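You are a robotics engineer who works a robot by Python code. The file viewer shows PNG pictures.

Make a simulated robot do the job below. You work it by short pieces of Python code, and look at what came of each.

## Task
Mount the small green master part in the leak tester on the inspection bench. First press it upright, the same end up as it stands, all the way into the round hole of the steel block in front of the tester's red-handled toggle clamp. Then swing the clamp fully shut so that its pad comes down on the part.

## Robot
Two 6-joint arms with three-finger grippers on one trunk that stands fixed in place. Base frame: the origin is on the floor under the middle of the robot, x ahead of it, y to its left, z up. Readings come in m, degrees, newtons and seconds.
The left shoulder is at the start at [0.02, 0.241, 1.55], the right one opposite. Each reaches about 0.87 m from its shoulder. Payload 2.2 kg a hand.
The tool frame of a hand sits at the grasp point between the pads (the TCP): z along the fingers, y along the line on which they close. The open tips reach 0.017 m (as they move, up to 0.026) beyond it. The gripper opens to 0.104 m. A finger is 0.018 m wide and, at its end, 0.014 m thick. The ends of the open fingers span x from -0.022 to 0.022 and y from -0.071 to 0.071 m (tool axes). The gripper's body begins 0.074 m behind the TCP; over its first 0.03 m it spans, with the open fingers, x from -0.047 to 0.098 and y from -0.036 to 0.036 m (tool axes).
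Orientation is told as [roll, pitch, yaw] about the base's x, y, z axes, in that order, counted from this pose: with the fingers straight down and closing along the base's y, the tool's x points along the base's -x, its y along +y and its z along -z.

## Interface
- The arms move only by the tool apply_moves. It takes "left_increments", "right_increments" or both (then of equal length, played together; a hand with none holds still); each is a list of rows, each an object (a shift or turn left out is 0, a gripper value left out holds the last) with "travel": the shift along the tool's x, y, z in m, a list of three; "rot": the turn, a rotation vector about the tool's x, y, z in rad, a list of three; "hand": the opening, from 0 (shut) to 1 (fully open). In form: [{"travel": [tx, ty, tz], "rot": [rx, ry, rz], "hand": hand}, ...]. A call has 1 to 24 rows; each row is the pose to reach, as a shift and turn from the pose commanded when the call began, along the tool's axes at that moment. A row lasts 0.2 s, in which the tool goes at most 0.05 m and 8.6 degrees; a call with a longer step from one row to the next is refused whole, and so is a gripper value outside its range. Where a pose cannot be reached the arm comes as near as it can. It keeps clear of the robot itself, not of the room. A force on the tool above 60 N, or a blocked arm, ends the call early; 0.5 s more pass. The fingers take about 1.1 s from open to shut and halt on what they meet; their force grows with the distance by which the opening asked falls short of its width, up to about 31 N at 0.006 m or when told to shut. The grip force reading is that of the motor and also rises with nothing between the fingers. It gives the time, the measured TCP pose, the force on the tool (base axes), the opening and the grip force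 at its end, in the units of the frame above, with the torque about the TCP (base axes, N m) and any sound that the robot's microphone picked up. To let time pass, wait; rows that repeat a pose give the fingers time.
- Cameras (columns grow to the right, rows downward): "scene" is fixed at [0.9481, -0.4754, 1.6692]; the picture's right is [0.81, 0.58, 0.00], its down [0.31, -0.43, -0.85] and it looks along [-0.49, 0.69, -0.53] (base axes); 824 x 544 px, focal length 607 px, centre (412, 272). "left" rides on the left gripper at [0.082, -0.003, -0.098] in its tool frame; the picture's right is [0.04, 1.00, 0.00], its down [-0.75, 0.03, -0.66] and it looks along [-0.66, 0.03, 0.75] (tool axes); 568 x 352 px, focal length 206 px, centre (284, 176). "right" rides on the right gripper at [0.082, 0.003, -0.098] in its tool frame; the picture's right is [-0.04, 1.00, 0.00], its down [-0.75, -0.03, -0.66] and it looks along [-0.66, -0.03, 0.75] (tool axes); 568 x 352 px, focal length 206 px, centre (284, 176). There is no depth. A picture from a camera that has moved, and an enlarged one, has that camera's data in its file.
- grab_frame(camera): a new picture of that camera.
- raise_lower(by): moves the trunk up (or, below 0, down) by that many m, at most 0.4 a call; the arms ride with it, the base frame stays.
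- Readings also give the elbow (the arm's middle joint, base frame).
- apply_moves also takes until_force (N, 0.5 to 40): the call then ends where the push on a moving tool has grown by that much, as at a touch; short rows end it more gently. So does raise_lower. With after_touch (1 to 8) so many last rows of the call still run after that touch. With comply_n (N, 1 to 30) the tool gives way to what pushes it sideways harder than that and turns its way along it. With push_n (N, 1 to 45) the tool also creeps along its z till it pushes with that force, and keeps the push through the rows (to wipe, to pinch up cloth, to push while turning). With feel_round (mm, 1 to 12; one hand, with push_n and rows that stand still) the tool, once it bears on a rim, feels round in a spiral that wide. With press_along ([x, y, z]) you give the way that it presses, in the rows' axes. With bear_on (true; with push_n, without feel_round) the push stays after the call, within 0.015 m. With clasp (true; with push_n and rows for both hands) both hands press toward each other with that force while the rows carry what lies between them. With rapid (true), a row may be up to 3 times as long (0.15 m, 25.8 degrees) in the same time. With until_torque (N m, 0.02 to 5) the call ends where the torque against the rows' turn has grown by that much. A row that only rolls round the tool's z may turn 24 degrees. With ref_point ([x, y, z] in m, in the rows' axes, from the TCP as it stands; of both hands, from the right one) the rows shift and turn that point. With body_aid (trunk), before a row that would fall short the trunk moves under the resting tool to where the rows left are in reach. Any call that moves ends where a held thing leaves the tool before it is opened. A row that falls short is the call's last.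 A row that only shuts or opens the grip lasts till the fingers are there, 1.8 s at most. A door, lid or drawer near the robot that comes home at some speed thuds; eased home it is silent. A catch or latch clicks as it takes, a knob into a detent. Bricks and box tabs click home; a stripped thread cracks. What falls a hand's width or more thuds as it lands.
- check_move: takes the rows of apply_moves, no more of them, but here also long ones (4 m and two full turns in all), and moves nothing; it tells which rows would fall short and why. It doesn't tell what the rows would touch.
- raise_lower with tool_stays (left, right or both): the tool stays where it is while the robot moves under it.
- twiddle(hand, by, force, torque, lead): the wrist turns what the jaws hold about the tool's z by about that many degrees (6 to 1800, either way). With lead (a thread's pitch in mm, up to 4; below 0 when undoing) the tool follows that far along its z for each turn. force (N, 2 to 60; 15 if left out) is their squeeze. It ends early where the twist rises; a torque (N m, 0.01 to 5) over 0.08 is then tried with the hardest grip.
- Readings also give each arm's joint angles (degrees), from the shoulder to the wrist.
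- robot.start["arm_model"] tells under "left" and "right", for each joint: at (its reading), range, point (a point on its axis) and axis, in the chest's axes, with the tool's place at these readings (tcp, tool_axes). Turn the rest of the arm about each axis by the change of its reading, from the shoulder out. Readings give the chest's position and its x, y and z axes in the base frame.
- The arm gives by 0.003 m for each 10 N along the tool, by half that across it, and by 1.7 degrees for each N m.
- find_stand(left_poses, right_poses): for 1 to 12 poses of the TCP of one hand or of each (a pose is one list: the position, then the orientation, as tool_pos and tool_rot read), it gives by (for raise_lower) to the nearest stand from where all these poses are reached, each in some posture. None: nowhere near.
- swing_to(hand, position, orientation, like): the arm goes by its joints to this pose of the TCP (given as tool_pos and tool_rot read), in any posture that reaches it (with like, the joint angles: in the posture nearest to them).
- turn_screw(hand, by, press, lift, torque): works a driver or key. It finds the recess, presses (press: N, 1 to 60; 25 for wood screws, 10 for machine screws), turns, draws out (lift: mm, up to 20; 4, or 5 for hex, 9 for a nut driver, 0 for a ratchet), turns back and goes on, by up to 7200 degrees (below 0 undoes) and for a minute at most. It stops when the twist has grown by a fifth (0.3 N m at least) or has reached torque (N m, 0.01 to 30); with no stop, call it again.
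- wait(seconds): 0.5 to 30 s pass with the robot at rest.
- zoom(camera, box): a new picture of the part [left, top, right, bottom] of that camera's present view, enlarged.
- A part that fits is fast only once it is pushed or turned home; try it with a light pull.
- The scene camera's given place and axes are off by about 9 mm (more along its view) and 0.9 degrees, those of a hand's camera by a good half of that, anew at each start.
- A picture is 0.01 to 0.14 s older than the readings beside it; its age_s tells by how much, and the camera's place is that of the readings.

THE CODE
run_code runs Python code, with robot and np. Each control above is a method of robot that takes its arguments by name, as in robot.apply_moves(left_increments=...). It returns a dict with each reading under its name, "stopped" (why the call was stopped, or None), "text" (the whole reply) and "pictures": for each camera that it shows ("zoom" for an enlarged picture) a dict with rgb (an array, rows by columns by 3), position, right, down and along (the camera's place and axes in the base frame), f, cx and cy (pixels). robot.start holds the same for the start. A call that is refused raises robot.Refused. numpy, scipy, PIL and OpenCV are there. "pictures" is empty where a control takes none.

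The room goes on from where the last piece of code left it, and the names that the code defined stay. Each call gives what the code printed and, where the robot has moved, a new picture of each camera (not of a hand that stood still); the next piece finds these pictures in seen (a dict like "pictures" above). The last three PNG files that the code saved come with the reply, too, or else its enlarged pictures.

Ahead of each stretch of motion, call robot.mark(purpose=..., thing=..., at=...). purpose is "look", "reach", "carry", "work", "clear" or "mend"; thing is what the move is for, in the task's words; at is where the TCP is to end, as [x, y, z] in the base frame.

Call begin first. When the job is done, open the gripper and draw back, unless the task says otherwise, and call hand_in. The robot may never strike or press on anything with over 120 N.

Request:
begin()

```text
The code runs in /workdir/runs/start0.
time_s: 0.0
left_tool_pos: [0.3546, 0.5187, 1.2669]
left_tool_rot: [0.0, 0.2, 0.0]
left_contact_force: [-0.5, -0.5, -0.3]
left_wrist_torque: [0.02, 0.01, -0.01]
left_gripper_width: 0.1041
left_grip_force: 0.0
left_joint angles: [-10.5, 88.4, 0.0, 107.2, 85.4, -80.7, 17.4]
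left_elbow: [0.0479, 0.5848, 1.5347]
right_tool_pos: [0.5159, -0.2411, 1.1163]
right_tool_rot: [0.0, 0.0, 0.0]
right_contact_force: [0.1, -0.6, 0.4]
right_wrist_torque: [-0.02, 0.03, 0.02]
right_gripper_width: 0.1039
right_grip_force: 0.1
right_joint angles: [27.3, 0.0, 0.0, 80.9, 0.0, -108.2, 0.0]
right_elbow: [0.2015, -0.2414, 1.2596]
trunk travel left (down, up): [-0.742, 0.0]
chest position: [0.0021, 0.0005, 1.5494]
chest axes: [[1.0, 0.0, 0.0005], [0.0, 1.0, -0.0002], [-0.0005, 0.0002, 1.0]]
at 0 s; pictures: scene, right, left
```

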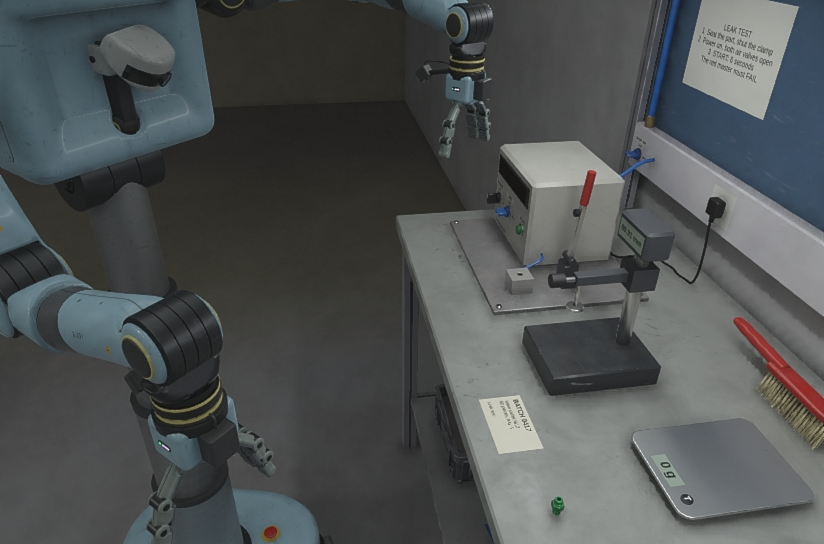

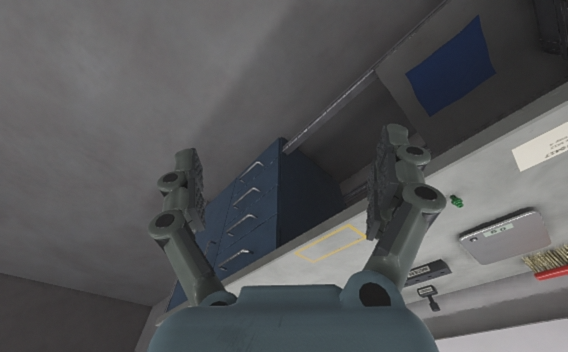

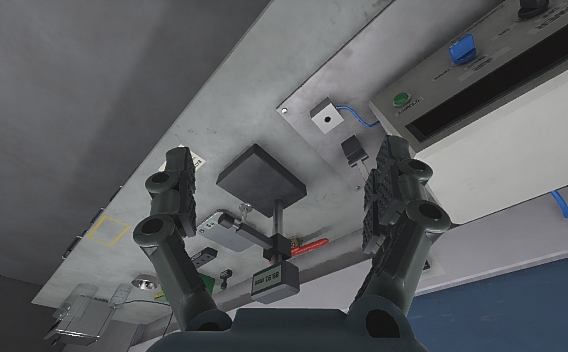

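```python
import numpy as np
from PIL import Image
print(robot.start.keys())
for k,v in robot.start['pictures'].items():
    print(k,{a:b for a,b in v.items() if a!='rgb'})
print(robot.start['arm_model'])
z1=robot.zoom(camera='scene',box=[480,150,680,330])
z2=robot.zoom(camera='scene',box=[520,470,600,535])
z3=robot.zoom(camera='left',box=[290,80,410,200])
for z in (z1,z2,z3): print({a:(b if a!='rgb' else b.shape) for a,b in z['pictures']['zoom'].items()})
```

```text
dict_keys(['stopped', 'text', 'time_s', 'left_tool_pos', 'left_tool_rot', 'left_contact_force', 'left_wrist_torque', 'left_gripper_width', 'left_grip_force', 'left_joint angles', 'left_elbow', 'right_tool_pos', 'right_tool_rot', 'right_contact_force', 'right_wrist_torque', 'right_gripper_width', 'right_grip_force', 'right_joint angles', 'right_elbow', 'trunk travel left (down, up)', 'chest position', 'chest axes', 'pictures', 'arm_model'])
scene {'position': array([ 0.9481, -0.4754,  1.6692]), 'right': array([0.8141, 0.5808, 0.    ]), 'down': array([ 0.3097, -0.4341, -0.8459]), 'along': array([-0.4913,  0.6886, -0.5333]), 'f': 606.7, 'cx': 412.0, 'cy': 272.0, 'age_s': 0.025}
right {'position': array([ 0.4351, -0.2367,  1.2137]), 'right': array([ 3.980e-02,  9.992e-01, -3.000e-04]), 'down': array([ 0.7544, -0.0298,  0.6557]), 'along': array([ 0.6551, -0.0264, -0.755 ]), 'f': 205.6, 'cx': 284.0, 'cy': 176.0, 'age_s': 0.022}
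left {'position': array([0.2742, 0.5153, 1.3652]), 'right': array([-0.0415,  0.9991,  0.0023]), 'down': array([0.7561, 0.0299, 0.6537]), 'along': array([ 0.6531,  0.0289, -0.7567]), 'f': 205.6, 'cx': 284.0, 'cy': 176.0, 'age_s': 0.052}
{'left': {'at': [-10.52, 88.38, 0.0, 107.18, 85.36, -80.66, 17.42], 'range': [[-66.0, 170.0], [-23.0, 147.0], [0.0, 0.0], [2.0, 144.0], [-164.0, 164.0], [-115.0, 115.0], [-172.0, 172.0]], 'point': [[0.0195, 0.1699, 0.0003], [0.0195, 0.2409, 0.0003], [0.019, 0.3438, -0.0025], [0.0476, 0.584, -0.0147], [0.1517, 0.5831, -0.034], [0.3544, 0.5195, -0.0697], [0.3542, 0.5195, -0.1247]], 'axis': [[0.0, -1.0, -0.0002], [0.9832, 0.0, -0.1823], [0.0, 0.0, 0.0], [-0.1822, -0.0281, -0.9829], [-0.9409, 0.2953, 0.166], [-0.2994, -0.9541, 0.0005], [0.0037, -0.0007, 1.0]], 'slides': [False, False, False, False, False, False, False], 'tcp': [0.3536, 0.5196, -0.2819], 'tool_axes': [[-1.0, 0.0001, 0.0037], [0.0001, 1.0, 0.0007], [-0.0037, 0.0007, -1.0]]}, 'right': {'at': [27.3, 0.0, 0.0, 80.88, 0.0, -108.22, 0.0], 'range': [[-66.0, 170.0], [-23.0, 147.0], [0.0, 0.0], [2.0, 144.0], [-164.0, 164.0], [-115.0, 115.0], [-172.0, 172.0]], 'point': [[0.0195, -0.1705, 0.0002], [0.0195, -0.2415, 0.0002], [0.0667, -0.2415, -0.0913], [0.204, -0.2414, -0.2908], [0.3098, -0.2414, -0.288], [0.5145, -0.2414, -0.2207], [0.5145, -0.2414, -0.2757]], 'axis': [[0.0, -1.0, -0.0002], [-0.8885, 0.0001, -0.4589], [0.0, 0.0, 0.0], [0.0, -1.0, -0.0002], [0.95, -0.0001, 0.3123], [0.0, -1.0, -0.0002], [-0.0005, 0.0002, -1.0]], 'slides': [False, False, False, False, False, False, False], 'tcp': [0.5144, -0.2414, -0.4329], 'tool_axes': [[-1.0, 0.0001, 0.0005], [0.0001, 1.0, 0.0002], [-0.0005, 0.0002, -1.0]]}}
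{'position': array([ 0.9481, -0.4754,  1.6692]), 'right': array([0.8141, 0.5808, 0.    ]), 'down': array([ 0.3097, -0.4341, -0.8459]), 'along': array([-0.4913,  0.6886, -0.5333]), 'f': 1833.7, 'cx': -95.7, 'cy': 368.7, 'age_s': 0.025, 'rgb': (544, 824, 3)}
{'position': array([ 0.9481, -0.4754,  1.6692]), 'right': array([0.8141, 0.5808, 0.    ]), 'down': array([ 0.3097, -0.4341, -0.8459]), 'along': array([-0.4913,  0.6886, -0.5333]), 'f': 5077.8, 'cx': -826.6, 'cy': -1657.1, 'age_s': 0.025, 'rgb': (544, 824, 3)}
{'position': array([0.2742, 0.5153, 1.3652]), 'right': array([-0.0415,  0.9991,  0.0023]), 'down': array([0.7561, 0.0299, 0.6537]), 'along': array([ 0.6531,  0.0289, -0.7567]), 'f': 603.0, 'cx': 90.4, 'cy': 281.6, 'age_s': 0.052, 'rgb': (352, 568, 3)}
at 0 s; pictures: 002_zoom.png, 003_zoom.png, 004_zoom.png
```

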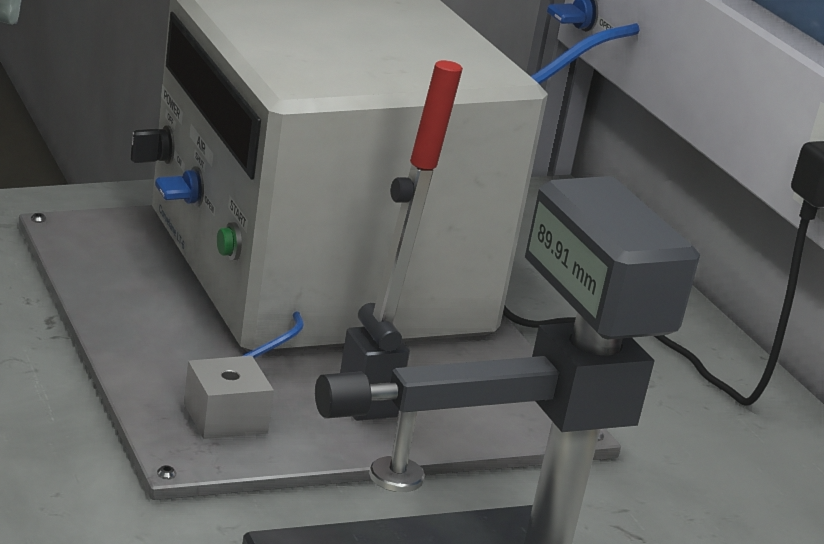

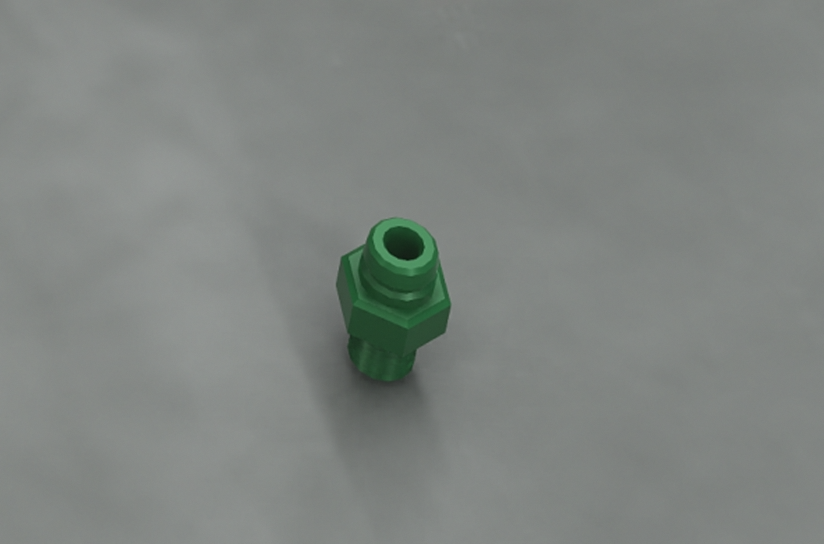

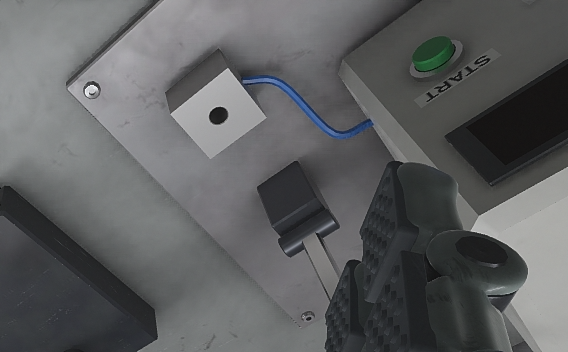

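```python
def ray(p,u,v):
    d=p['along']+p['right']*(u-p['cx'])/p['f']+p['down']*(v-p['cy'])/p['f']
    return np.array(p['position']),d/np.linalg.norm(d)
def tri(rs):
    A=np.zeros((3,3));b=np.zeros(3)
    for o,d in rs:
        M=np.eye(3)-np.outer(d,d);A+=M;b+=M@o
    x=np.linalg.solve(A,b)
    return x,[float(np.linalg.norm(np.cross(x-o,d))) for o,d in rs]
def onz(p,u,v,z):
    o,d=ray(p,u,v);return o+d*(z-o[2])/d[2]
def proj(p,X):
    d=np.array(X)-p['position'];w=d@p['along']
    return np.array([p['cx']+p['f']*(d@p['right'])/w,p['cy']+p['f']*(d@p['down'])/w])
def Z(cam,box): return robot.zoom(camera=cam,box=box)['pictures']['zoom']
np.set_printoptions(precision=4,suppress=True)
S1=z1['pictures']['zoom'];S2=z2['pictures']['zoom'];L1=z3['pictures']['zoom']
print('hole',tri([ray(S1,230.5,375),ray(L1,218,116)]))
print('screw',tri([ray(S1,166,471),ray(L1,92,90)]))
print('green btn',tri([ray(S1,224,241),ray(L1,432,48)]))
R1=Z('right',[425,175,485,225])
S3=Z('scene',[490,240,600,320])
L2=Z('left',[150,120,330,310])
```

```text
hole (array([0.4735, 0.6201, 0.9299]), [0.00445600446920005, 0.004456004469200136])
screw (array([0.4726, 0.5241, 0.8952]), [0.0031194142870109177, 0.0031194142870109285])
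green btn (array([0.4025, 0.7396, 0.9703]), [0.0045107177162386864, 0.004510717716238744])
at 0 s; pictures: 005_zoom.png, 006_zoom.png, 007_zoom.png
```

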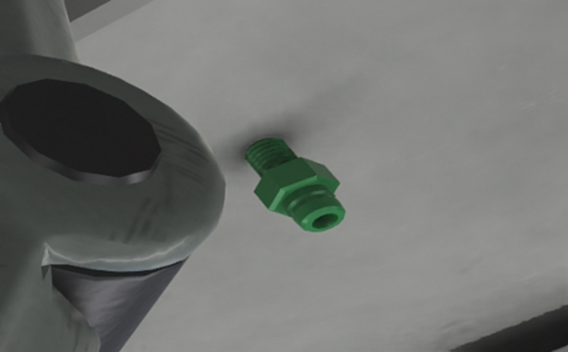

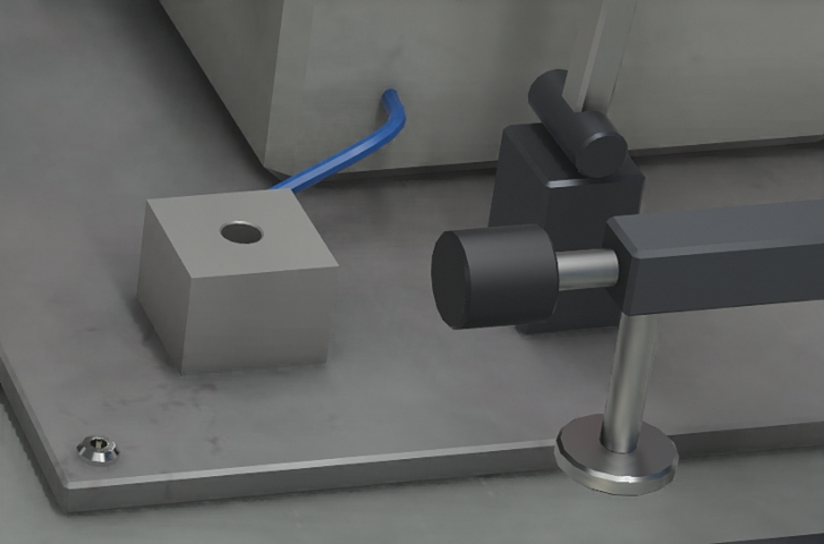

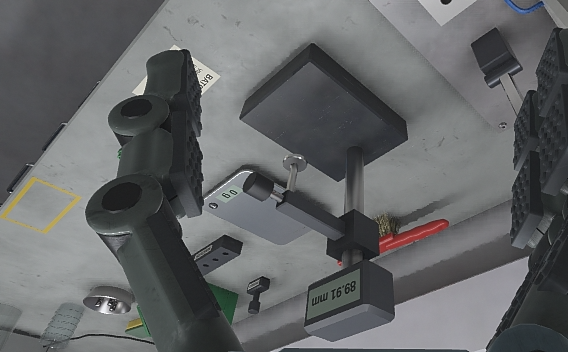

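```python
S0=robot.start['pictures']['scene'];L0=robot.start['pictures']['left'];R0=robot.start['pictures']['right']
print('part top',tri([ray(S2,403,243),ray(R1,323,220)]))
print('part bot',tri([ray(S2,381,355),ray(R1,265,152)]))
for n,a,b in [('blk FL',(147,200),(219,49)),('blk BL',(292,188),(229,66)),('blk1',(147,200),(229,66)),('blk2',(292,188),(267,117)),('blk3',(338,265),(210,159)),('blk4',(191,278),(170,112))]:
    print(n,tri([ray(S3,*a),ray(L1,*b)]))
print('pivot end',tri([ray(S3,601,155),ray(L1,287,247)]))
print('gauge foot',tri([ray(S3,618,452),ray(L2,294,162)]))
S4=Z('scene',[550,160,620,280])
S5=Z('scene',[460,300,824,544])
R2=Z('right',[430,120,568,290])
```

```text
part top (array([0.7882, 0.1213, 0.92  ]), [0.007154069624969046, 0.007154069624969024])
part bot (array([0.7886, 0.1208, 0.8911]), [0.007883190545573758, 0.007883190545573732])
blk FL (array([0.4312, 0.6184, 0.9242]), [0.0033641340004465755, 0.0033641340004466436])
blk BL (array([0.4586, 0.6397, 0.9209]), [0.019525986499085157, 0.01952598649908519])
blk1 (array([0.4362, 0.6224, 0.9272]), [0.003695794006734057, 0.003695794006734049])
blk2 (array([0.4734, 0.6583, 0.9281]), [0.00464204032733062, 0.004642040327330442])
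blk3 (array([0.5095, 0.6196, 0.931 ]), [0.005050087931951431, 0.005050087931951568])
blk4 (array([0.4726, 0.5836, 0.9297]), [0.0034301617377697374, 0.003430161737769586])
pivot end (array([0.5692, 0.6881, 0.9631]), [0.007153743185930272, 0.007153743185930323])
gauge foot (array([0.6685, 0.4345, 1.0278]), [0.003626414923941186, 0.0036264149239409165])
at 0 s; pictures: 008_zoom.png, 009_zoom.png, 010_zoom.png
```

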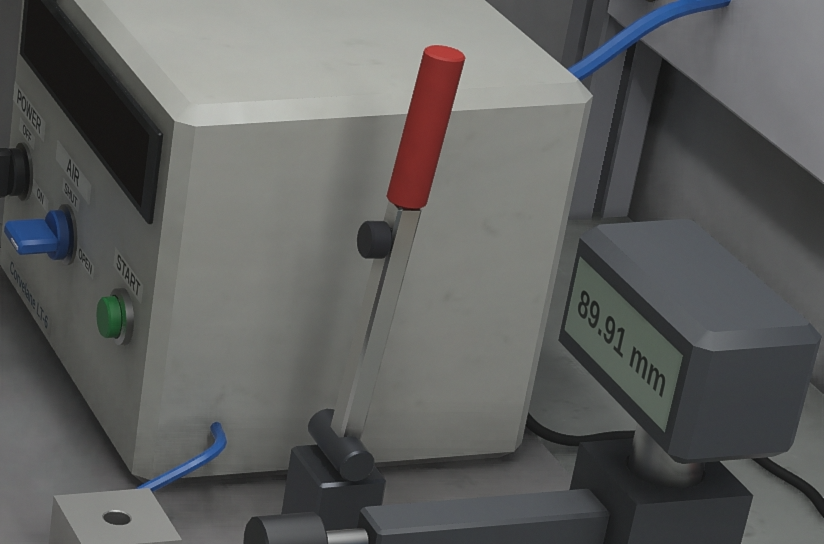

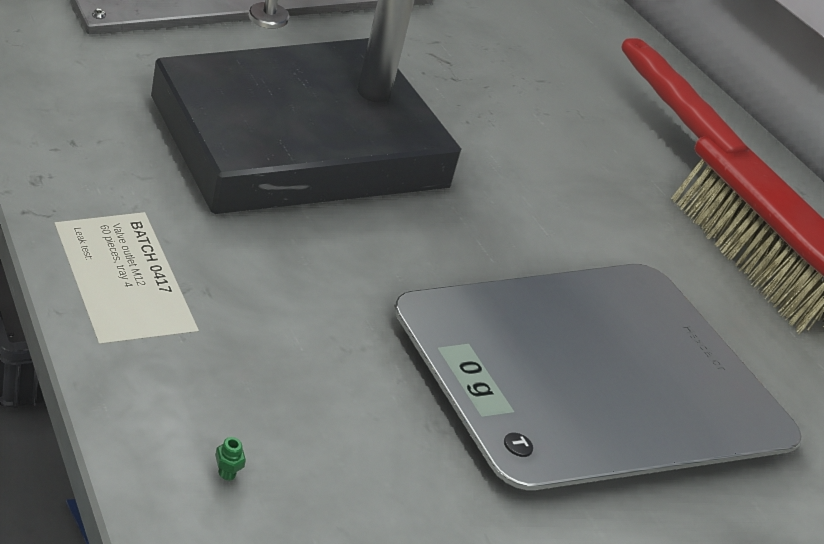

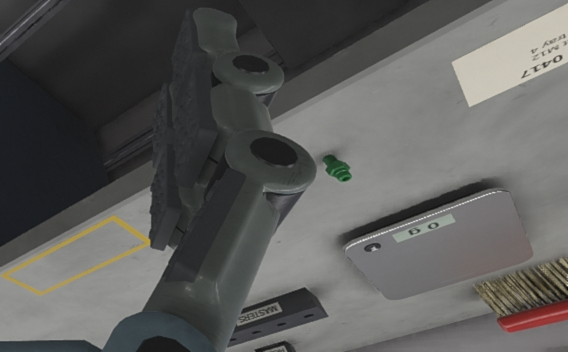

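```python
from scipy.spatial.transform import Rotation as Rot
B=np.diag([-1.,1,-1])
def R_of(rpy): return Rot.from_euler('xyz',rpy,degrees=True).as_matrix()@B
def rpy_of(R): return Rot.from_matrix(R@B).as_euler('xyz',degrees=True)
for yaw in (-30,0,20,44):
    r=robot.find_stand(left_poses=[[0.788,0.121,0.925,0,0,yaw],[0.788,0.121,1.0,0,0,yaw]])
    print(yaw,r['text'])
r=robot.find_stand(left_poses=[[0.4735,0.62,0.955,0,0,44],[0.4735,0.62,1.03,0,0,44]]);print(r['text'])
r=robot.find_stand(left_poses=[[0.788,0.121,0.925,0,0,0],[0.788,0.121,1.0,0,0,0],[0.4735,0.62,0.955,0,0,44],[0.4735,0.62,1.03,0,0,44]]);print(r)
```

```text
-30 by: None
0 by: None
20 by: None
44 by: None
by: -0.4
{'stopped': None, 'text': 'by: None', 'by': None, 'pictures': {}}
at 0 s; pictures: scene
```

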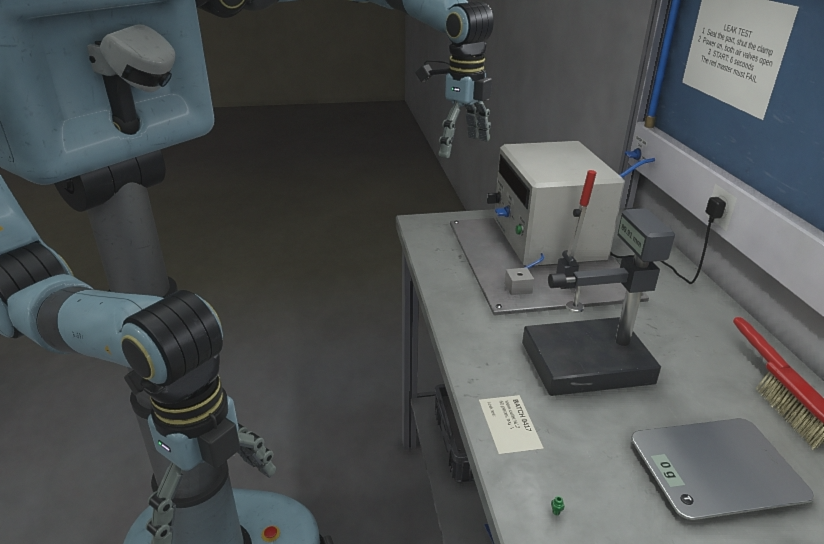

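```python
for p in (-20,-30,-35,-40,-45,-50,-60,-70):
    out=[]
    for yaw in (-30,-10,10):
        r=robot.find_stand(left_poses=[[0.783,0.121,0.92,0,p,yaw],[0.77,0.121,0.97,0,p,yaw]])
        out.append(r['by'])
    for yaw in (20,44):
        r=robot.find_stand(left_poses=[[0.47,0.615,0.945,0,p,yaw],[0.47,0.615,1.0,0,p,yaw]])
        out.append(r['by'])
    print(p,out)
```

```text
-20 [None, None, None, -0.3, -0.3]
-30 [-0.6, -0.6, -0.6, -0.2, -0.2]
-35 [-0.6, -0.6, -0.6, -0.2, -0.2]
-40 [-0.6, -0.6, -0.6, -0.2, -0.2]
-45 [-0.6, -0.6, -0.6, -0.2, -0.2]
-50 [-0.6, -0.6, -0.6, -0.2, -0.2]
-60 [-0.6, -0.6, None, -0.2, -0.2]
-70 [-0.6, -0.5, None, -0.2, -0.2]
at 0 s; pictures: scene
```

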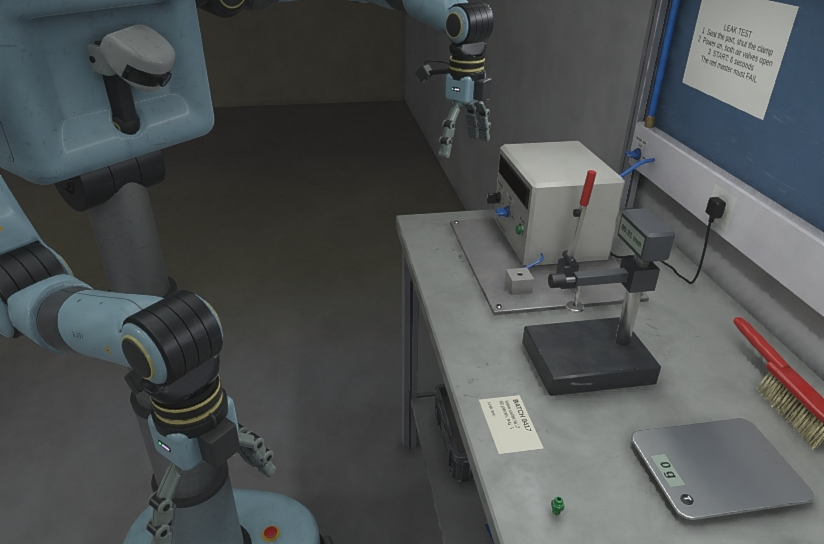

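```python
for p in (0,-15,-25,-30,-40):
    out=[]
    for x in np.arange(0.60,0.88,0.02):
        r=robot.find_stand(left_poses=[[x,0.121,0.925,0,p,-9]])
        out.append((round(float(x),2),r['by']))
    print(p,out)
```

```text
0 [(0.6, -0.3), (0.62, -0.3), (0.64, None), (0.66, -0.4), (0.68, None), (0.7, None), (0.72, None), (0.74, None), (0.76, None), (0.78, None), (0.8, None), (0.82, None), (0.84, None), (0.86, None), (0.88, None)]
-15 [(0.6, -0.1), (0.62, -0.3), (0.64, -0.4), (0.66, -0.4), (0.68, -0.4), (0.7, -0.5), (0.72, -0.5), (0.74, None), (0.76, None), (0.78, None), (0.8, None), (0.82, None), (0.84, None), (0.86, None), (0.88, None)]
-25 [(0.6, None), (0.62, -0.1), (0.64, -0.4), (0.66, -0.4), (0.68, -0.5), (0.7, -0.5), (0.72, -0.5), (0.74, -0.6), (0.76, -0.6), (0.78, None), (0.8, None), (0.82, None), (0.84, None), (0.86, None), (0.88, None)]
-30 [(0.6, None), (0.62, -0.1), (0.64, -0.1), (0.66, -0.4), (0.68, -0.5), (0.7, -0.5), (0.72, -0.5), (0.74, -0.6), (0.76, -0.6), (0.78, -0.6), (0.8, None), (0.82, None), (0.84, None), (0.86, None), (0.88, None)]
-40 [(0.6, None), (0.62, None), (0.64, -0.1), (0.66, -0.5), (0.68, -0.4), (0.7, -0.4), (0.72, -0.5), (0.74, -0.6), (0.76, -0.6), (0.78, -0.6), (0.8, -0.6), (0.82, -0.6), (0.84, None), (0.86, None), (0.88, None)]
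at 0 s; pictures: scene
```

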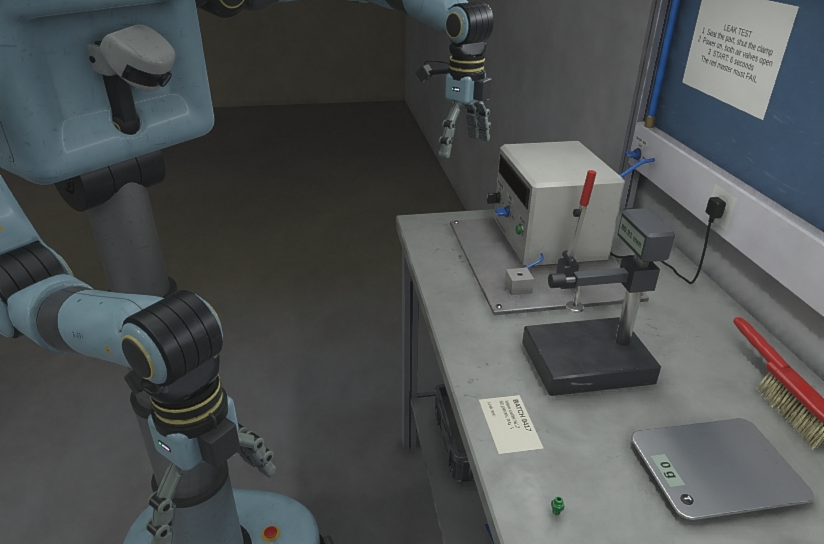

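```python
S6=Z('scene',[405,50,525,165])
S7=Z('scene',[120,400,300,544])
L3=Z('left',[110,120,470,340])
```

```text
at 0 s; pictures: 135_zoom.png, 136_zoom.png, 137_zoom.png
```

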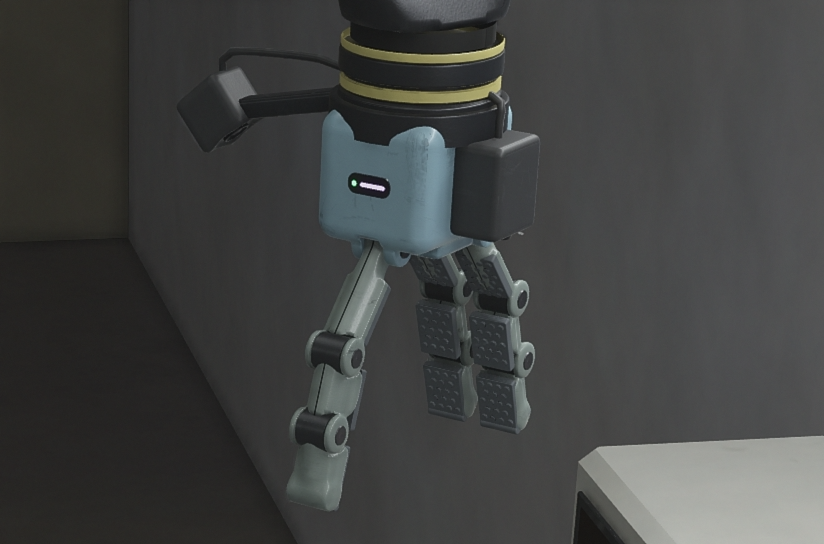

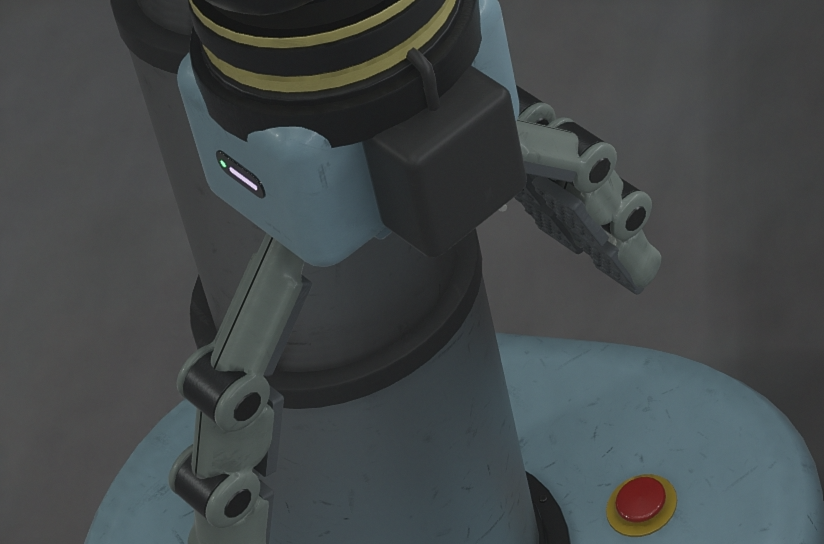

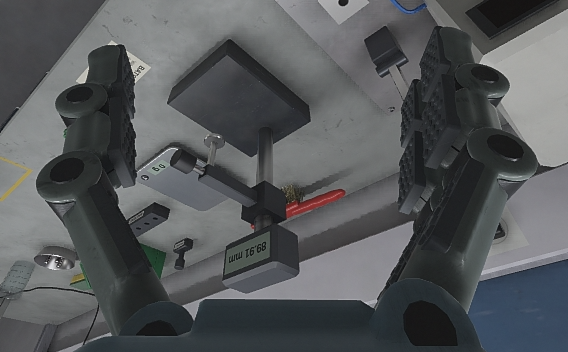

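```python
L4=Z('left',[150,130,230,190])
L5=Z('left',[350,125,430,195])
L6=Z('left',[180,195,270,260])
def tool(r,h='left'): return np.array(r[h+'_tool_pos']),R_of(r[h+'_tool_rot'])
pl,Rl=tool(robot.start);pr,Rr=tool(robot.start,'right')
for q in [(0.022,0.052,0.017),(0.004,0.052,0.017),(-0.004,0.052,0.017),(-0.022,0.052,0.017),(0.009,-0.052,0.017),(-0.009,-0.052,0.017)]:
    print(q,proj(S6,pl+Rl@q),proj(L4,pl+Rl@q),proj(L5,pl+Rl@q),proj(S7,pr+Rr@q),proj(R2,pr+Rr@q))
```

```text
(0.022, 0.052, 0.017) [406.4311 382.0826] [1336.0232  -10.9782] [180.0139  15.7506] [531.0999 203.5969] [151.9006   5.5964]
(0.004, 0.052, 0.017) [442.1613 390.3782] [1286.9312  130.9081] [137.9357 137.3657] [570.0902 229.9531] [139.1844  57.8841]
(-0.004, 0.052, 0.017) [458.2052 394.1032] [1267.6969  186.4995] [121.4493 185.0148] [587.7304 241.8773] [134.217   78.3092]
(-0.022, 0.052, 0.017) [494.679  402.5715] [1229.1571  297.8877] [ 88.4157 280.4891] [628.1423 269.1945] [124.2892 119.1315]
(0.009, -0.052, 0.017) [300.4078 458.3792] [363.8718  61.6609] [-653.2472   78.0118] [276.6591 460.9555] [-188.6753   55.5331]
(-0.009, -0.052, 0.017) [337.7353 467.8124] [396.2242 192.1722] [-625.5169  189.8771] [316.8906 494.1079] [-173.0376   99.7922]
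at 0 s; pictures: 138_zoom.png, 139_zoom.png, 140_zoom.png
```

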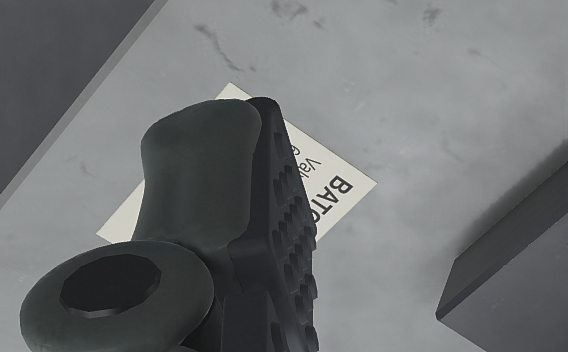

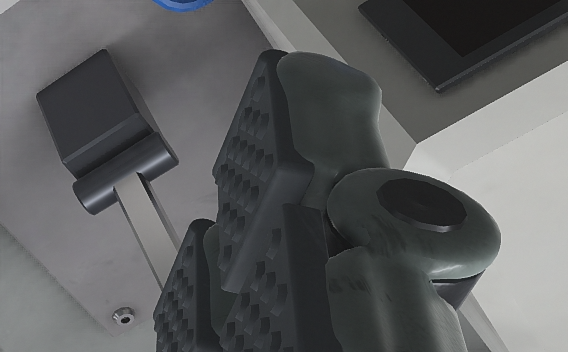

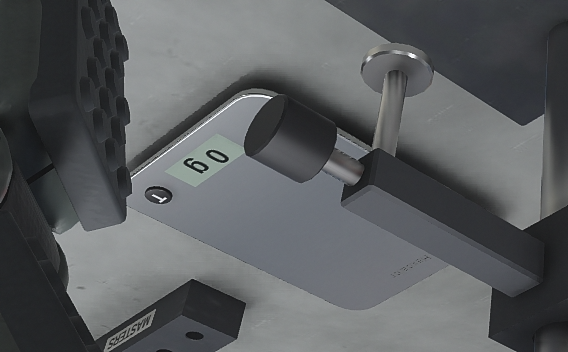

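```python
from scipy.optimize import least_squares
def corr(p,c):
    Rc=np.c_[p['right'],p['down'],p['along']]
    R2_=Rc@Rot.from_rotvec(c[3:6]).as_matrix()
    q=dict(p);q['position']=np.array(p['position'])+Rc@c[:3];q['right'],q['down'],q['along']=R2_.T
    return q
OBS=[]
def ob(n,cam,p,u,v,s=2.): OBS.append((n,cam,{k:x for k,x in p.items() if k!='rgb'},u,v,s))
ob('hole','scene',S3,242,232);ob('hole','left',L1,218,116,1)
ob('b2','scene',S3,292,188);ob('b2','left',L1,267,117,1)
ob('b3','scene',S3,338,265);ob('b3','left',L1,210,159,1)
ob('b4','scene',S3,191,278);ob('b4','left',L1,170,112,1)
ob('b1','scene',S3,147,200);ob('b1','left',L1,229,68,1)
ob('screw','scene',S3,98,443);ob('screw','left',L1,92,91,1)
ob('btn','scene',S4,108,318,3);ob('btn','left',L1,432,48,1.5)
ob('gfoot','scene',S3,618,449,4);ob('gfoot','left',L6,397,74,3)
ob('ptop','scene',S2,403,243);ob('ptop','right',R1,323,220)
ob('T','scene',S5,519,442,1.5);ob('T','left',L6,158,197);ob('T','right',R2,372,248,1)
ob('pa1','scene',S5,55,222,1);ob('pa1','left',L4,230,82)
ob('pa2','scene',S5,146,212,1);ob('pa2','left',L4,378,182)
ob('pa3','scene',S5,199,331,1);ob('pa3','right',R2,469,107,1)
ob('pa4','scene',S5,100,343,1);ob('pa4','right',R2,451,62,1);ob('pa4','left',L4,96,233)
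ob('lcd1','scene',S5,438,347,1);ob('lcd1','left',L6,215,133);ob('lcd1','right',R2,451,213,1)
ob('lcd2','scene',S5,514,412,1);ob('lcd2','left',L6,195,189);ob('lcd2','right',R2,397,242,1)
ob('lcd3','scene',S5,481,416,1);ob('lcd3','left',L6,164,170);ob('lcd3','right',R2,392,233,1)
PLANES={'bench':['pa1','pa2','pa3','pa4'],'blk':['hole','b1','b2','b3','b4'],'lcd':['lcd1','lcd2','lcd3']}
# finger points: (cam,pic,toolpose,(x,side,outer),u,v,sigma)
FO=[('scene',S6,(pl,Rl),(0.022,1),427,415,4),('scene',S6,(pl,Rl),(-0.022,1),517,434,4),('scene',S7,(pr,Rr),(-0.022,1),638,294,5),
    ('left',L5,(pl,Rl),(0.022,1),263,48,8),('left',L5,(pl,Rl),(0.004,1),212,172,8),('left',L5,(pl,Rl),(-0.004,1),192,218,8),('left',L5,(pl,Rl),(-0.022,1),153,316,8),('left',L4,(pl,Rl),(0.009,-1),277,96,8)]
CAMS=['scene','left','right']
def BA(verbose=True):
    names=sorted({o[0] for o in OBS})
    names=[n for n in names if sum(o[0]==n for o in OBS)>1]
    X0=[tri([ray(o[2],o[3],o[4]) for o in OBS if o[0]==n])[0] for n in names]
    def un(x):
        return {c:x[6*i:6*i+6] for i,c in enumerate(CAMS)},x[18:20],{n:x[20+3*i:23+3*i] for i,n in enumerate(names)}
    def res(x):
        C,f,P=un(x);r=[]
        for n,cam,p,u,v,s in OBS:
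            if n in P: r+=list((proj(corr(p,C[cam]),P[n])-(u,v))/s)
        for cam,p,(t,R),(xx,sd),u,v,s in FO:
            r+=list((proj(corr(p,C[cam]),t+R@[xx,sd*f[0],f[1]])-(u,v))/s)
        for c in CAMS:
            k=1 if c=='scene' else .6
            r+=list(C[c][:3]/(np.array([.006,.006,.01])*k))+list(C[c][3:]/(np.radians(.6)*k))
        r+=[(f[0]-.057)/.003,(f[1]-.017)/.0015]
        for g in PLANES.values():
            zs=np.array([P[n][2] for n in g if n in P]);r+=list((zs-zs.mean())/.0003)
        return np.array(r)
    s=least_squares(res,np.r_[np.zeros(18),.057,.017,np.ravel(X0)],x_scale=.01,loss='soft_l1',f_scale=2)
    C,f,P=un(s.x);sd=np.sqrt(np.diag(np.linalg.inv(s.jac.T@s.jac)));Cs,fs,Ps=un(sd)
    if verbose:
        print('cost',s.cost,len(s.fun),f)
        for c in CAMS: print(c,C[c][:3],np.degrees(C[c][3:]),Cs[c][:3],np.degrees(Cs[c][3:]))
        for n in names: print(n,P[n],Ps[n],[np.round(proj(corr(o[2],C[o[1]]),P[n])-o[3:5],1).tolist() for o in OBS if o[0]==n])
    return C,P
C,P=BA()
```

```text
cost 8.746785378671412 126 [0.0597 0.0164]
scene [ 0.0006 -0.0019  0.0082] [ 0.7051 -0.1652 -0.2574] [0.0038 0.0039 0.0037] [0.2046 0.197  0.2022]
left [-0.0006 -0.0037  0.0041] [ 0.2184  0.0833 -0.1063] [0.0009 0.0012 0.0022] [0.2277 0.2637 0.1914]
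right [-0.0018 -0.0012 -0.0016] [-0.1969  0.2592 -0.1154] [0.0027 0.0027 0.0036] [0.2734 0.2434 0.2609]
T [0.931  0.2424 0.9192] [0.0025 0.0026 0.0031] [[0.2, 1.0], [-0.6, -0.1], [0.9, -0.1]]
b1 [0.428  0.6176 0.9487] [0.0015 0.002  0.0024] [[1.3, -0.8], [-0.5, -0.6]]
b2 [0.4634 0.6527 0.9487] [0.0015 0.0022 0.0024] [[-0.7, -0.6], [0.0, 0.5]]
b3 [0.4984 0.617  0.9488] [0.0015 0.0021 0.0024] [[0.7, 0.5], [-0.0, -0.5]]
b4 [0.4626 0.5817 0.9487] [0.0015 0.0019 0.0024] [[-0.9, -0.1], [0.2, 0.5]]
btn [0.3952 0.7277 0.9918] [0.0017 0.0032 0.0033] [[-2.1, 1.3], [0.4, 0.6]]
gfoot [0.6554 0.4413 1.0384] [0.0017 0.0019 0.0023] [[-0.0, 0.0], [0.0, 0.0]]
hole [0.4635 0.6168 0.9488] [0.0015 0.002  0.0024] [[0.4, 0.6], [0.1, -0.3]]
lcd1 [0.8622 0.294  0.9172] [0.0022 0.0025 0.0029] [[-0.3, 0.5], [1.7, 0.3], [-0.1, -0.1]]
lcd2 [0.9216 0.2683 0.9171] [0.0024 0.0025 0.0029] [[0.4, -0.1], [-0.8, -1.9], [0.1, -0.1]]
lcd3 [0.9041 0.2518 0.917 ] [0.0023 0.0025 0.0029] [[-0.3, -0.2], [-0.1, 0.8], [0.0, 1.1]]
pa1 [0.5694 0.2608 0.9   ] [0.0017 0.0019 0.0023] [[0.1, 0.2], [0.1, -0.5]]
pa2 [0.623  0.3147 0.8999] [0.0018 0.002  0.0023] [[-0.3, -0.3], [-0.0, 1.2]]
pa3 [0.7132 0.2242 0.9   ] [0.0019 0.0022 0.0024] [[0.1, -0.0], [-0.1, -0.3]]
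pa4 [0.6596 0.1711 0.9   ] [0.0018 0.002  0.0024] [[-0.2, 0.2], [0.1, -0.1], [0.2, 0.5]]
ptop [0.7809 0.1236 0.9292] [0.002  0.002  0.0026] [[0.2, -0.8], [-1.0, -0.3]]
screw [0.4629 0.5251 0.9154] [0.0015 0.0018 0.0024] [[0.4, -0.1], [-0.2, -0.2]]
at 0 s; pictures: none, as the robot has not moved
```

```python
s2=corr(S2,C['scene'])
top=onz(s2,403,243,0.9295);print(top)
hv=[((341,260),(336,286)),((353,307),(348,333)),((407,328),(402,355)),((451,305),(446,332))]
def f(x):
    r=[]
    for i,(a,b) in enumerate(hv):
        an=x[0]+i*np.pi/3
        for z,uv in((x[2],a),(x[3],b)):
            r+=list(proj(s2,[top[0]+x[1]*np.cos(an),top[1]+x[1]*np.sin(an),z])-uv)
    return r
s=least_squares(f,[np.radians(190),.01,.92,.912],x_scale=[1,.01,.01,.01]);print(np.degrees(s.x[0]),s.x[1:],np.round(s.fun,1))
from PIL import ImageDraw
im=Image.fromarray(S2['rgb']).crop((290,190,500,400)).resize((840,840),Image.LANCZOS);d=ImageDraw.Draw(im)
for z,r in((.9295,.005),(.9285,.006),(.9245,.006),(.900,.0058)):
    pts=[tuple((proj(s2,[top[0]+r*np.cos(a),top[1]+r*np.sin(a),z])-(290,190))*4) for a in np.linspace(0,2*np.pi,40)]
    d.line(pts,fill='red')
im.save('a.png')
U=np.array([1,1,0])/2**.5;W=np.array([-1,1,0])/2**.5;ZZ=np.array([0,0,1.])
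def uw(p): return np.array([p@U,p@W,p[2]])
def onw(p,u,v,w):
    o,d=ray(p,u,v);return o+d*(w-o@W)/(d@W)
H=P['hole'];print('hole',uw(H),'part',uw(top),'gfoot',uw(P['gfoot']))
s4=corr(S4,C['scene']);s3=corr(S3,C['scene']);s1=corr(S1,C['scene']);s0=corr(S0,C['scene'])
for n,uv in dict(tip=(444,54),hbot=(407,203),pad=(369,240),piv=(341,444)).items(): print(n,uw(onw(s4,*uv,H@W)))
print('housing corner',uw(onz(s3,268,172,0.914)),uw(onz(s1,499,332,.914)))
print('housing top',uw(onw(s4,192,105,0.21)))
wg=P['gfoot']@W
for n,uv in dict(knob=(322,396),headTop=(575,215),headBack=(660,215),col=(565,480)).items(): print(n,uw(onw(s1,*uv,wg)))
s5=corr(S5,C['scene'])
for uv in((214,213),(451,187),(151,95)): print('gbase',uw(onz(s5,*uv,.9)))
print('edge',uw(onz(s0,397,216,.9)),uw(onz(s0,498,540,.9)))
print('hole dia',np.linalg.norm(onz(s3,220,233,.9488)-onz(s3,264,231,.9488)))
```

```text
[0.781  0.1232 0.9295]
186.86658333723602 [0.0097 0.9193 0.9122] [ 0.2 -1.   0.3 -0.6  0.3 -0.6  0.2 -0.1  1.   1.7  0.7  1.2 -0.9 -0.
 -1.4 -0.6]
hole [0.7639 0.1084 0.9488] part [ 0.6393 -0.4652  0.9295] gfoot [ 0.7755 -0.1514  1.0384]
tip [0.8957 0.1084 1.1857]
hbot [0.8897 0.1084 1.1112]
pad [0.8735 0.1084 1.0931]
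piv [0.8758 0.1084 0.9809]
housing corner [0.8063 0.2    0.914 ] [1.0207 0.1924 0.914 ]
housing top [0.8178 0.21   1.1227]
knob [ 0.7203 -0.1514  1.0976]
headTop [ 0.8549 -0.1514  1.2041]
headBack [ 0.907  -0.1514  1.2   ]
col [ 0.8864 -0.1514  1.02  ]
gbase [ 0.7175 -0.2283  0.9   ]
gbase [ 0.9239 -0.2298  0.9   ]
gbase [ 0.7152 -0.0716  0.9   ]
edge [0.5447 0.5416 0.9   ] [ 0.542  -0.4955  0.9   ]
hole dia 0.014827508268057997
at 0 s; pictures: a.png
```

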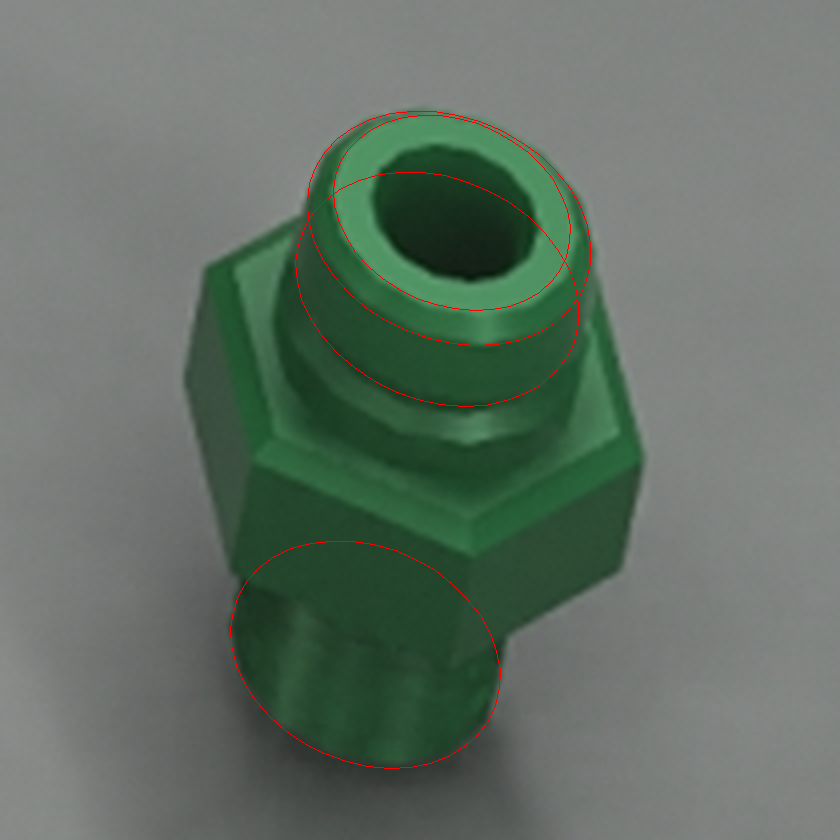

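```python
AM=robot.start['arm_model']['left']
at=np.array(AM['at']);rng=np.array(AM['range']);JI=[0,1,3,4,5,6]
def fk(q,cp,cR):
    R=np.eye(3);t=np.zeros(3);pts=[]
    for i in range(7):
        p=np.array(AM['point'][i]);a=np.array(AM['axis'][i]);pts.append(R@p+t)
        if i==2: continue
        Ri=Rot.from_rotvec(a/np.linalg.norm(a)*np.radians(q[i]-at[i])).as_matrix()
        t=R@(p-Ri@p)+t;R=R@Ri
    return cp+cR@(R@AM['tcp']+t),cR@R@np.array(AM['tool_axes']).T,[cp+cR@p for p in pts]
def ik(p,R,q0,cp,cR):
    def f(x):
        q=np.zeros(7);q[JI]=x;a,b,_=fk(q,cp,cR)
        return np.r_[a-p,.2*Rot.from_matrix(b@R.T).as_rotvec()]
    s=least_squares(f,np.clip(np.array(q0)[JI],rng[JI,0]+.1,rng[JI,1]-.1),bounds=(rng[JI,0],rng[JI,1]))
    q=np.zeros(7);q[JI]=s.x;return q,np.linalg.norm(s.fun)
q=np.array(robot.start['left_joint angles']);c0=np.array(robot.start['chest position'])
def sim(seq,q,cR=np.eye(3)):
    for cp,p,rpy in seq:
        cp=c0+[0,0,cp] if np.isscalar(cp) else cp
        q,e=ik(np.array(p),R_of(rpy),q,cp,cR);pts=fk(q,cp,cR)[2]
        print(round(cp[2],2),np.round(p,3),np.round(rpy),np.round(q),round(e,4),'elbow uw',uw(pts[3]).round(2),'wrist',uw(pts[5]).round(2))
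    return q
sim([(-.17,[.355,.519,1.097],[0,0,0]),(-.17,[.48,.33,1.06],[0,-15,3]),(-.17,[.62,.13,1.02],[0,-31,7]),(-.37,[.62,.13,1.02],[0,-31,7]),(-.57,[.62,.13,1.02],[0,-31,7]),(-.57,[.72,.12,.97],[0,-31,7]),(-.45,[.77,.122,.936],[0,-31,7]),(-.57,[.77,.122,.936],[0,-31,7]),
(-.57,[.55,.33,1.02],[0,-31,25]),(-.57,[.455,.61,.99],[0,-31,45]),(-.45,[.455,.61,.99],[0,-31,45]),(-.35,[.455,.61,.99],[0,-31,45]),(-.35,[.4635,.617,.99],[0,0,45]),(-.45,[.4635,.617,.99],[0,0,45])],q)
for p in (-26,-28,-30,-32,-35):
    R=R_of([0,p,7]);g=np.array([.781,.1232,.916])-R@[.004,0,.023]
    print(p,g,robot.find_stand(left_poses=[[*g,0,p,7]])['by'])
```

```text
1.38 [0.355 0.519 1.097] [0 0 0] [-12.  90.   0. 107.  86. -79.  18.] 0.0007 elbow uw [0.45 0.38 1.37] wrist [0.62 0.12 1.31]
1.38 [0.48 0.33 1.06] [  0 -15   3] [  20.   19.    0.  110.   20. -114.   10.] 0.0 elbow uw [0.37 0.13 1.09] wrist [ 0.53 -0.07  1.26]
1.38 [0.62 0.13 1.02] [  0 -31   7] [ 29. -18.   0.  83. -21. -82.   9.] 0.0 elbow uw [ 0.24 -0.05  1.11] wrist [ 0.44 -0.28  1.2 ]
1.18 [0.62 0.13 1.02] [  0 -31   7] [  47.  -20.    0.   91.  -24. -108.    4.] 0.0 elbow uw [ 0.29 -0.11  0.98] wrist [ 0.44 -0.28  1.2 ]
0.98 [0.62 0.13 1.02] [  0 -31   7] [  73.  -19.    0.   80.  -23. -115.    6.] 0.0346 elbow uw [ 0.33 -0.15  0.91] wrist [ 0.43 -0.29  1.18]
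0.98 [0.72 0.12 0.97] [  0 -31   7] [  83.  -13.    0.   47.  -12. -101.   15.] 0.0 elbow uw [ 0.37 -0.14  0.97] wrist [ 0.51 -0.36  1.15]
1.1 [0.77  0.122 0.936] [  0 -31   7] [ 77. -12.   0.  30. -12. -77.  18.] 0.0 elbow uw [ 0.37 -0.13  1.05] wrist [ 0.54 -0.39  1.12]
0.98 [0.77  0.122 0.936] [  0 -31   7] [ 97. -11.   0.  11.  -8. -77.  18.] 0.0036 elbow uw [ 0.37 -0.13  1.05] wrist [ 0.54 -0.39  1.12]
0.98 [0.55 0.33 1.02] [  0 -31  25] [ 115.    5.    0.    2.  -12. -112.   17.] 0.1219 elbow uw [ 0.42 -0.03  1.15] wrist [ 0.65 -0.22  1.27]
0.98 [0.455 0.61  0.99 ] [  0 -31  45] [ 117.   36.    0.    2.  -20. -105.    5.] 0.1119 elbow uw [0.49 0.13 1.13] wrist [0.8  0.09 1.23]
1.1 [0.455 0.61  0.99 ] [  0 -31  45] [102.  38.   0.   2. -11. -99.   6.] 0.1352 elbow uw [0.52 0.12 1.19] wrist [0.83 0.09 1.22]
1.2 [0.455 0.61  0.99 ] [  0 -31  45] [ 89.  39.   0.   2.  -3. -90.   7.] 0.1415 elbow uw [0.53 0.12 1.23] wrist [0.84 0.09 1.2 ]
1.2 [0.464 0.617 0.99 ] [ 0  0 45] [  88.   40.    0.    2.    1. -102.    5.] 0.0558 elbow uw [0.53 0.13 1.22] wrist [0.84 0.1  1.2 ]
1.1 [0.464 0.617 0.99 ] [ 0  0 45] [ 101.   40.    0.    2.   -7. -110.    5.] 0.0503 elbow uw [0.52 0.13 1.18] wrist [0.84 0.1  1.2 ]
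-26 [0.7746 0.1224 0.9384] None
-28 [0.7738 0.1223 0.9382] -0.6
-30 [0.773  0.1222 0.9379] -0.6
-32 [0.7723 0.1221 0.9376] -0.6
-35 [0.7712 0.122  0.9371] -0.6
at 0 s; pictures: scene
```

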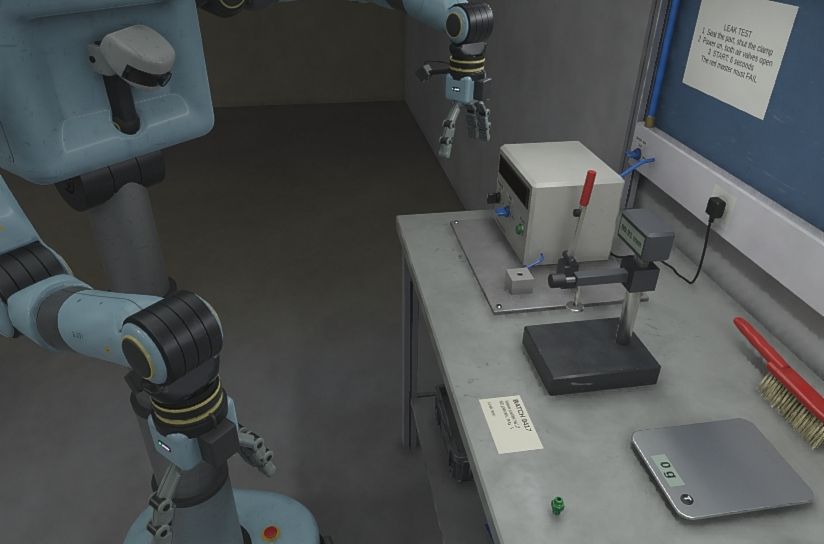

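```python
robot.mark(purpose='reach',thing='green master part',at=[0.773,0.122,0.938])
r=robot.raise_lower(by=-0.22);print(r['text'])
```

```text
time_s: 3.2
left_tool_pos: [0.3565, 0.5201, 1.0435]
left_tool_rot: [-0.2, 0.8, 0.0]
left_contact_force: [1.3, 0.6, 0.2]
left_wrist_torque: [-0.01, -0.01, 0.0]
left_gripper_width: 0.1041
left_grip_force: 0.1
left_joint angles: [-9.3, 87.1, 0.0, 107.1, 84.7, -81.9, 17.2]
left_elbow: [0.0499, 0.5843, 1.309]
right_tool_pos: [0.5151, -0.2413, 0.8975]
right_tool_rot: [-0.1, 0.0, 0.0]
right_contact_force: [-0.4, -0.7, -0.6]
right_wrist_torque: [-0.01, 0.03, 0.02]
right_gripper_width: 0.1039
right_grip_force: 0.1
right_joint angles: [27.5, 0.0, 0.0, 82.0, -0.1, -108.7, 0.0]
right_elbow: [0.2059, -0.2398, 1.0363]
trunk travel left (down, up): [-0.522, 0.22]
chest position: [0.0048, 0.0008, 1.3312]
chest axes: [[0.9999, 0.0, -0.0148], [0.0, 1.0, -0.0003], [0.0148, 0.0003, 0.9999]]
at 3 s; pictures: scene, right, left
```

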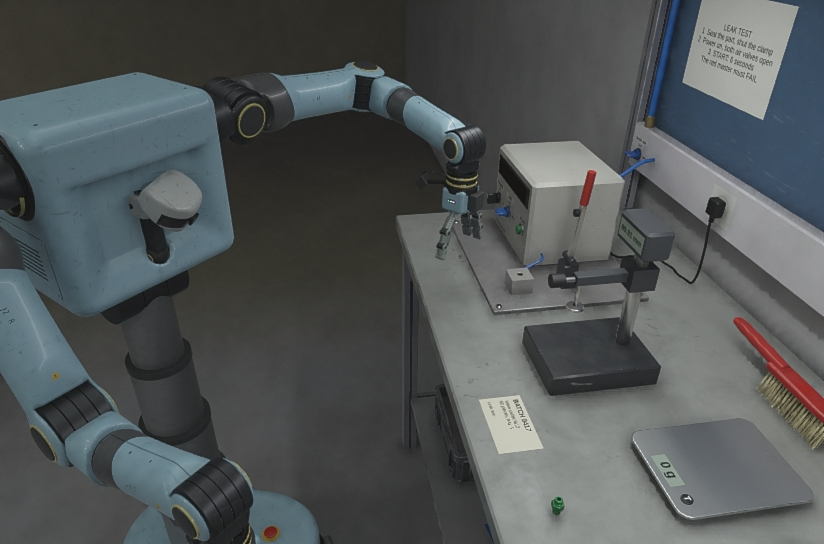

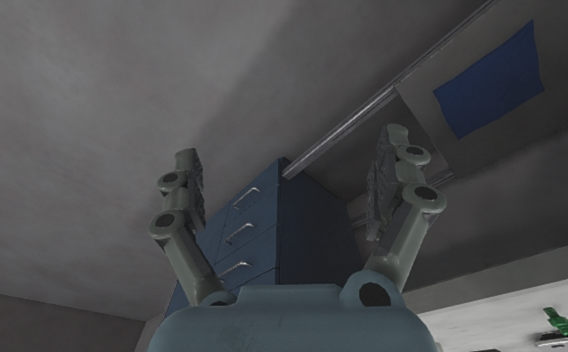

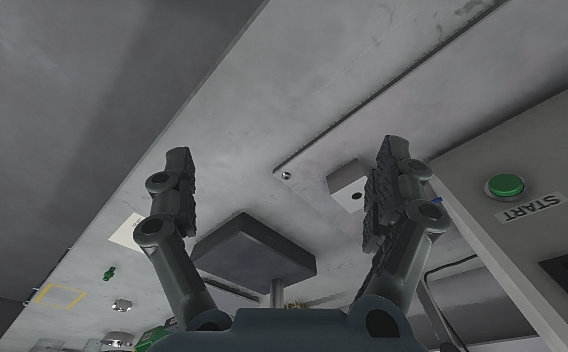

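```python
cur=r
L7=Z('left',[270,148,380,218])
L8=Z('left',[80,205,170,290])
R3=Z('right',[510,300,568,345])
```

```text
at 3 s; pictures: 149_zoom.png, 150_zoom.png, 151_zoom.png
```

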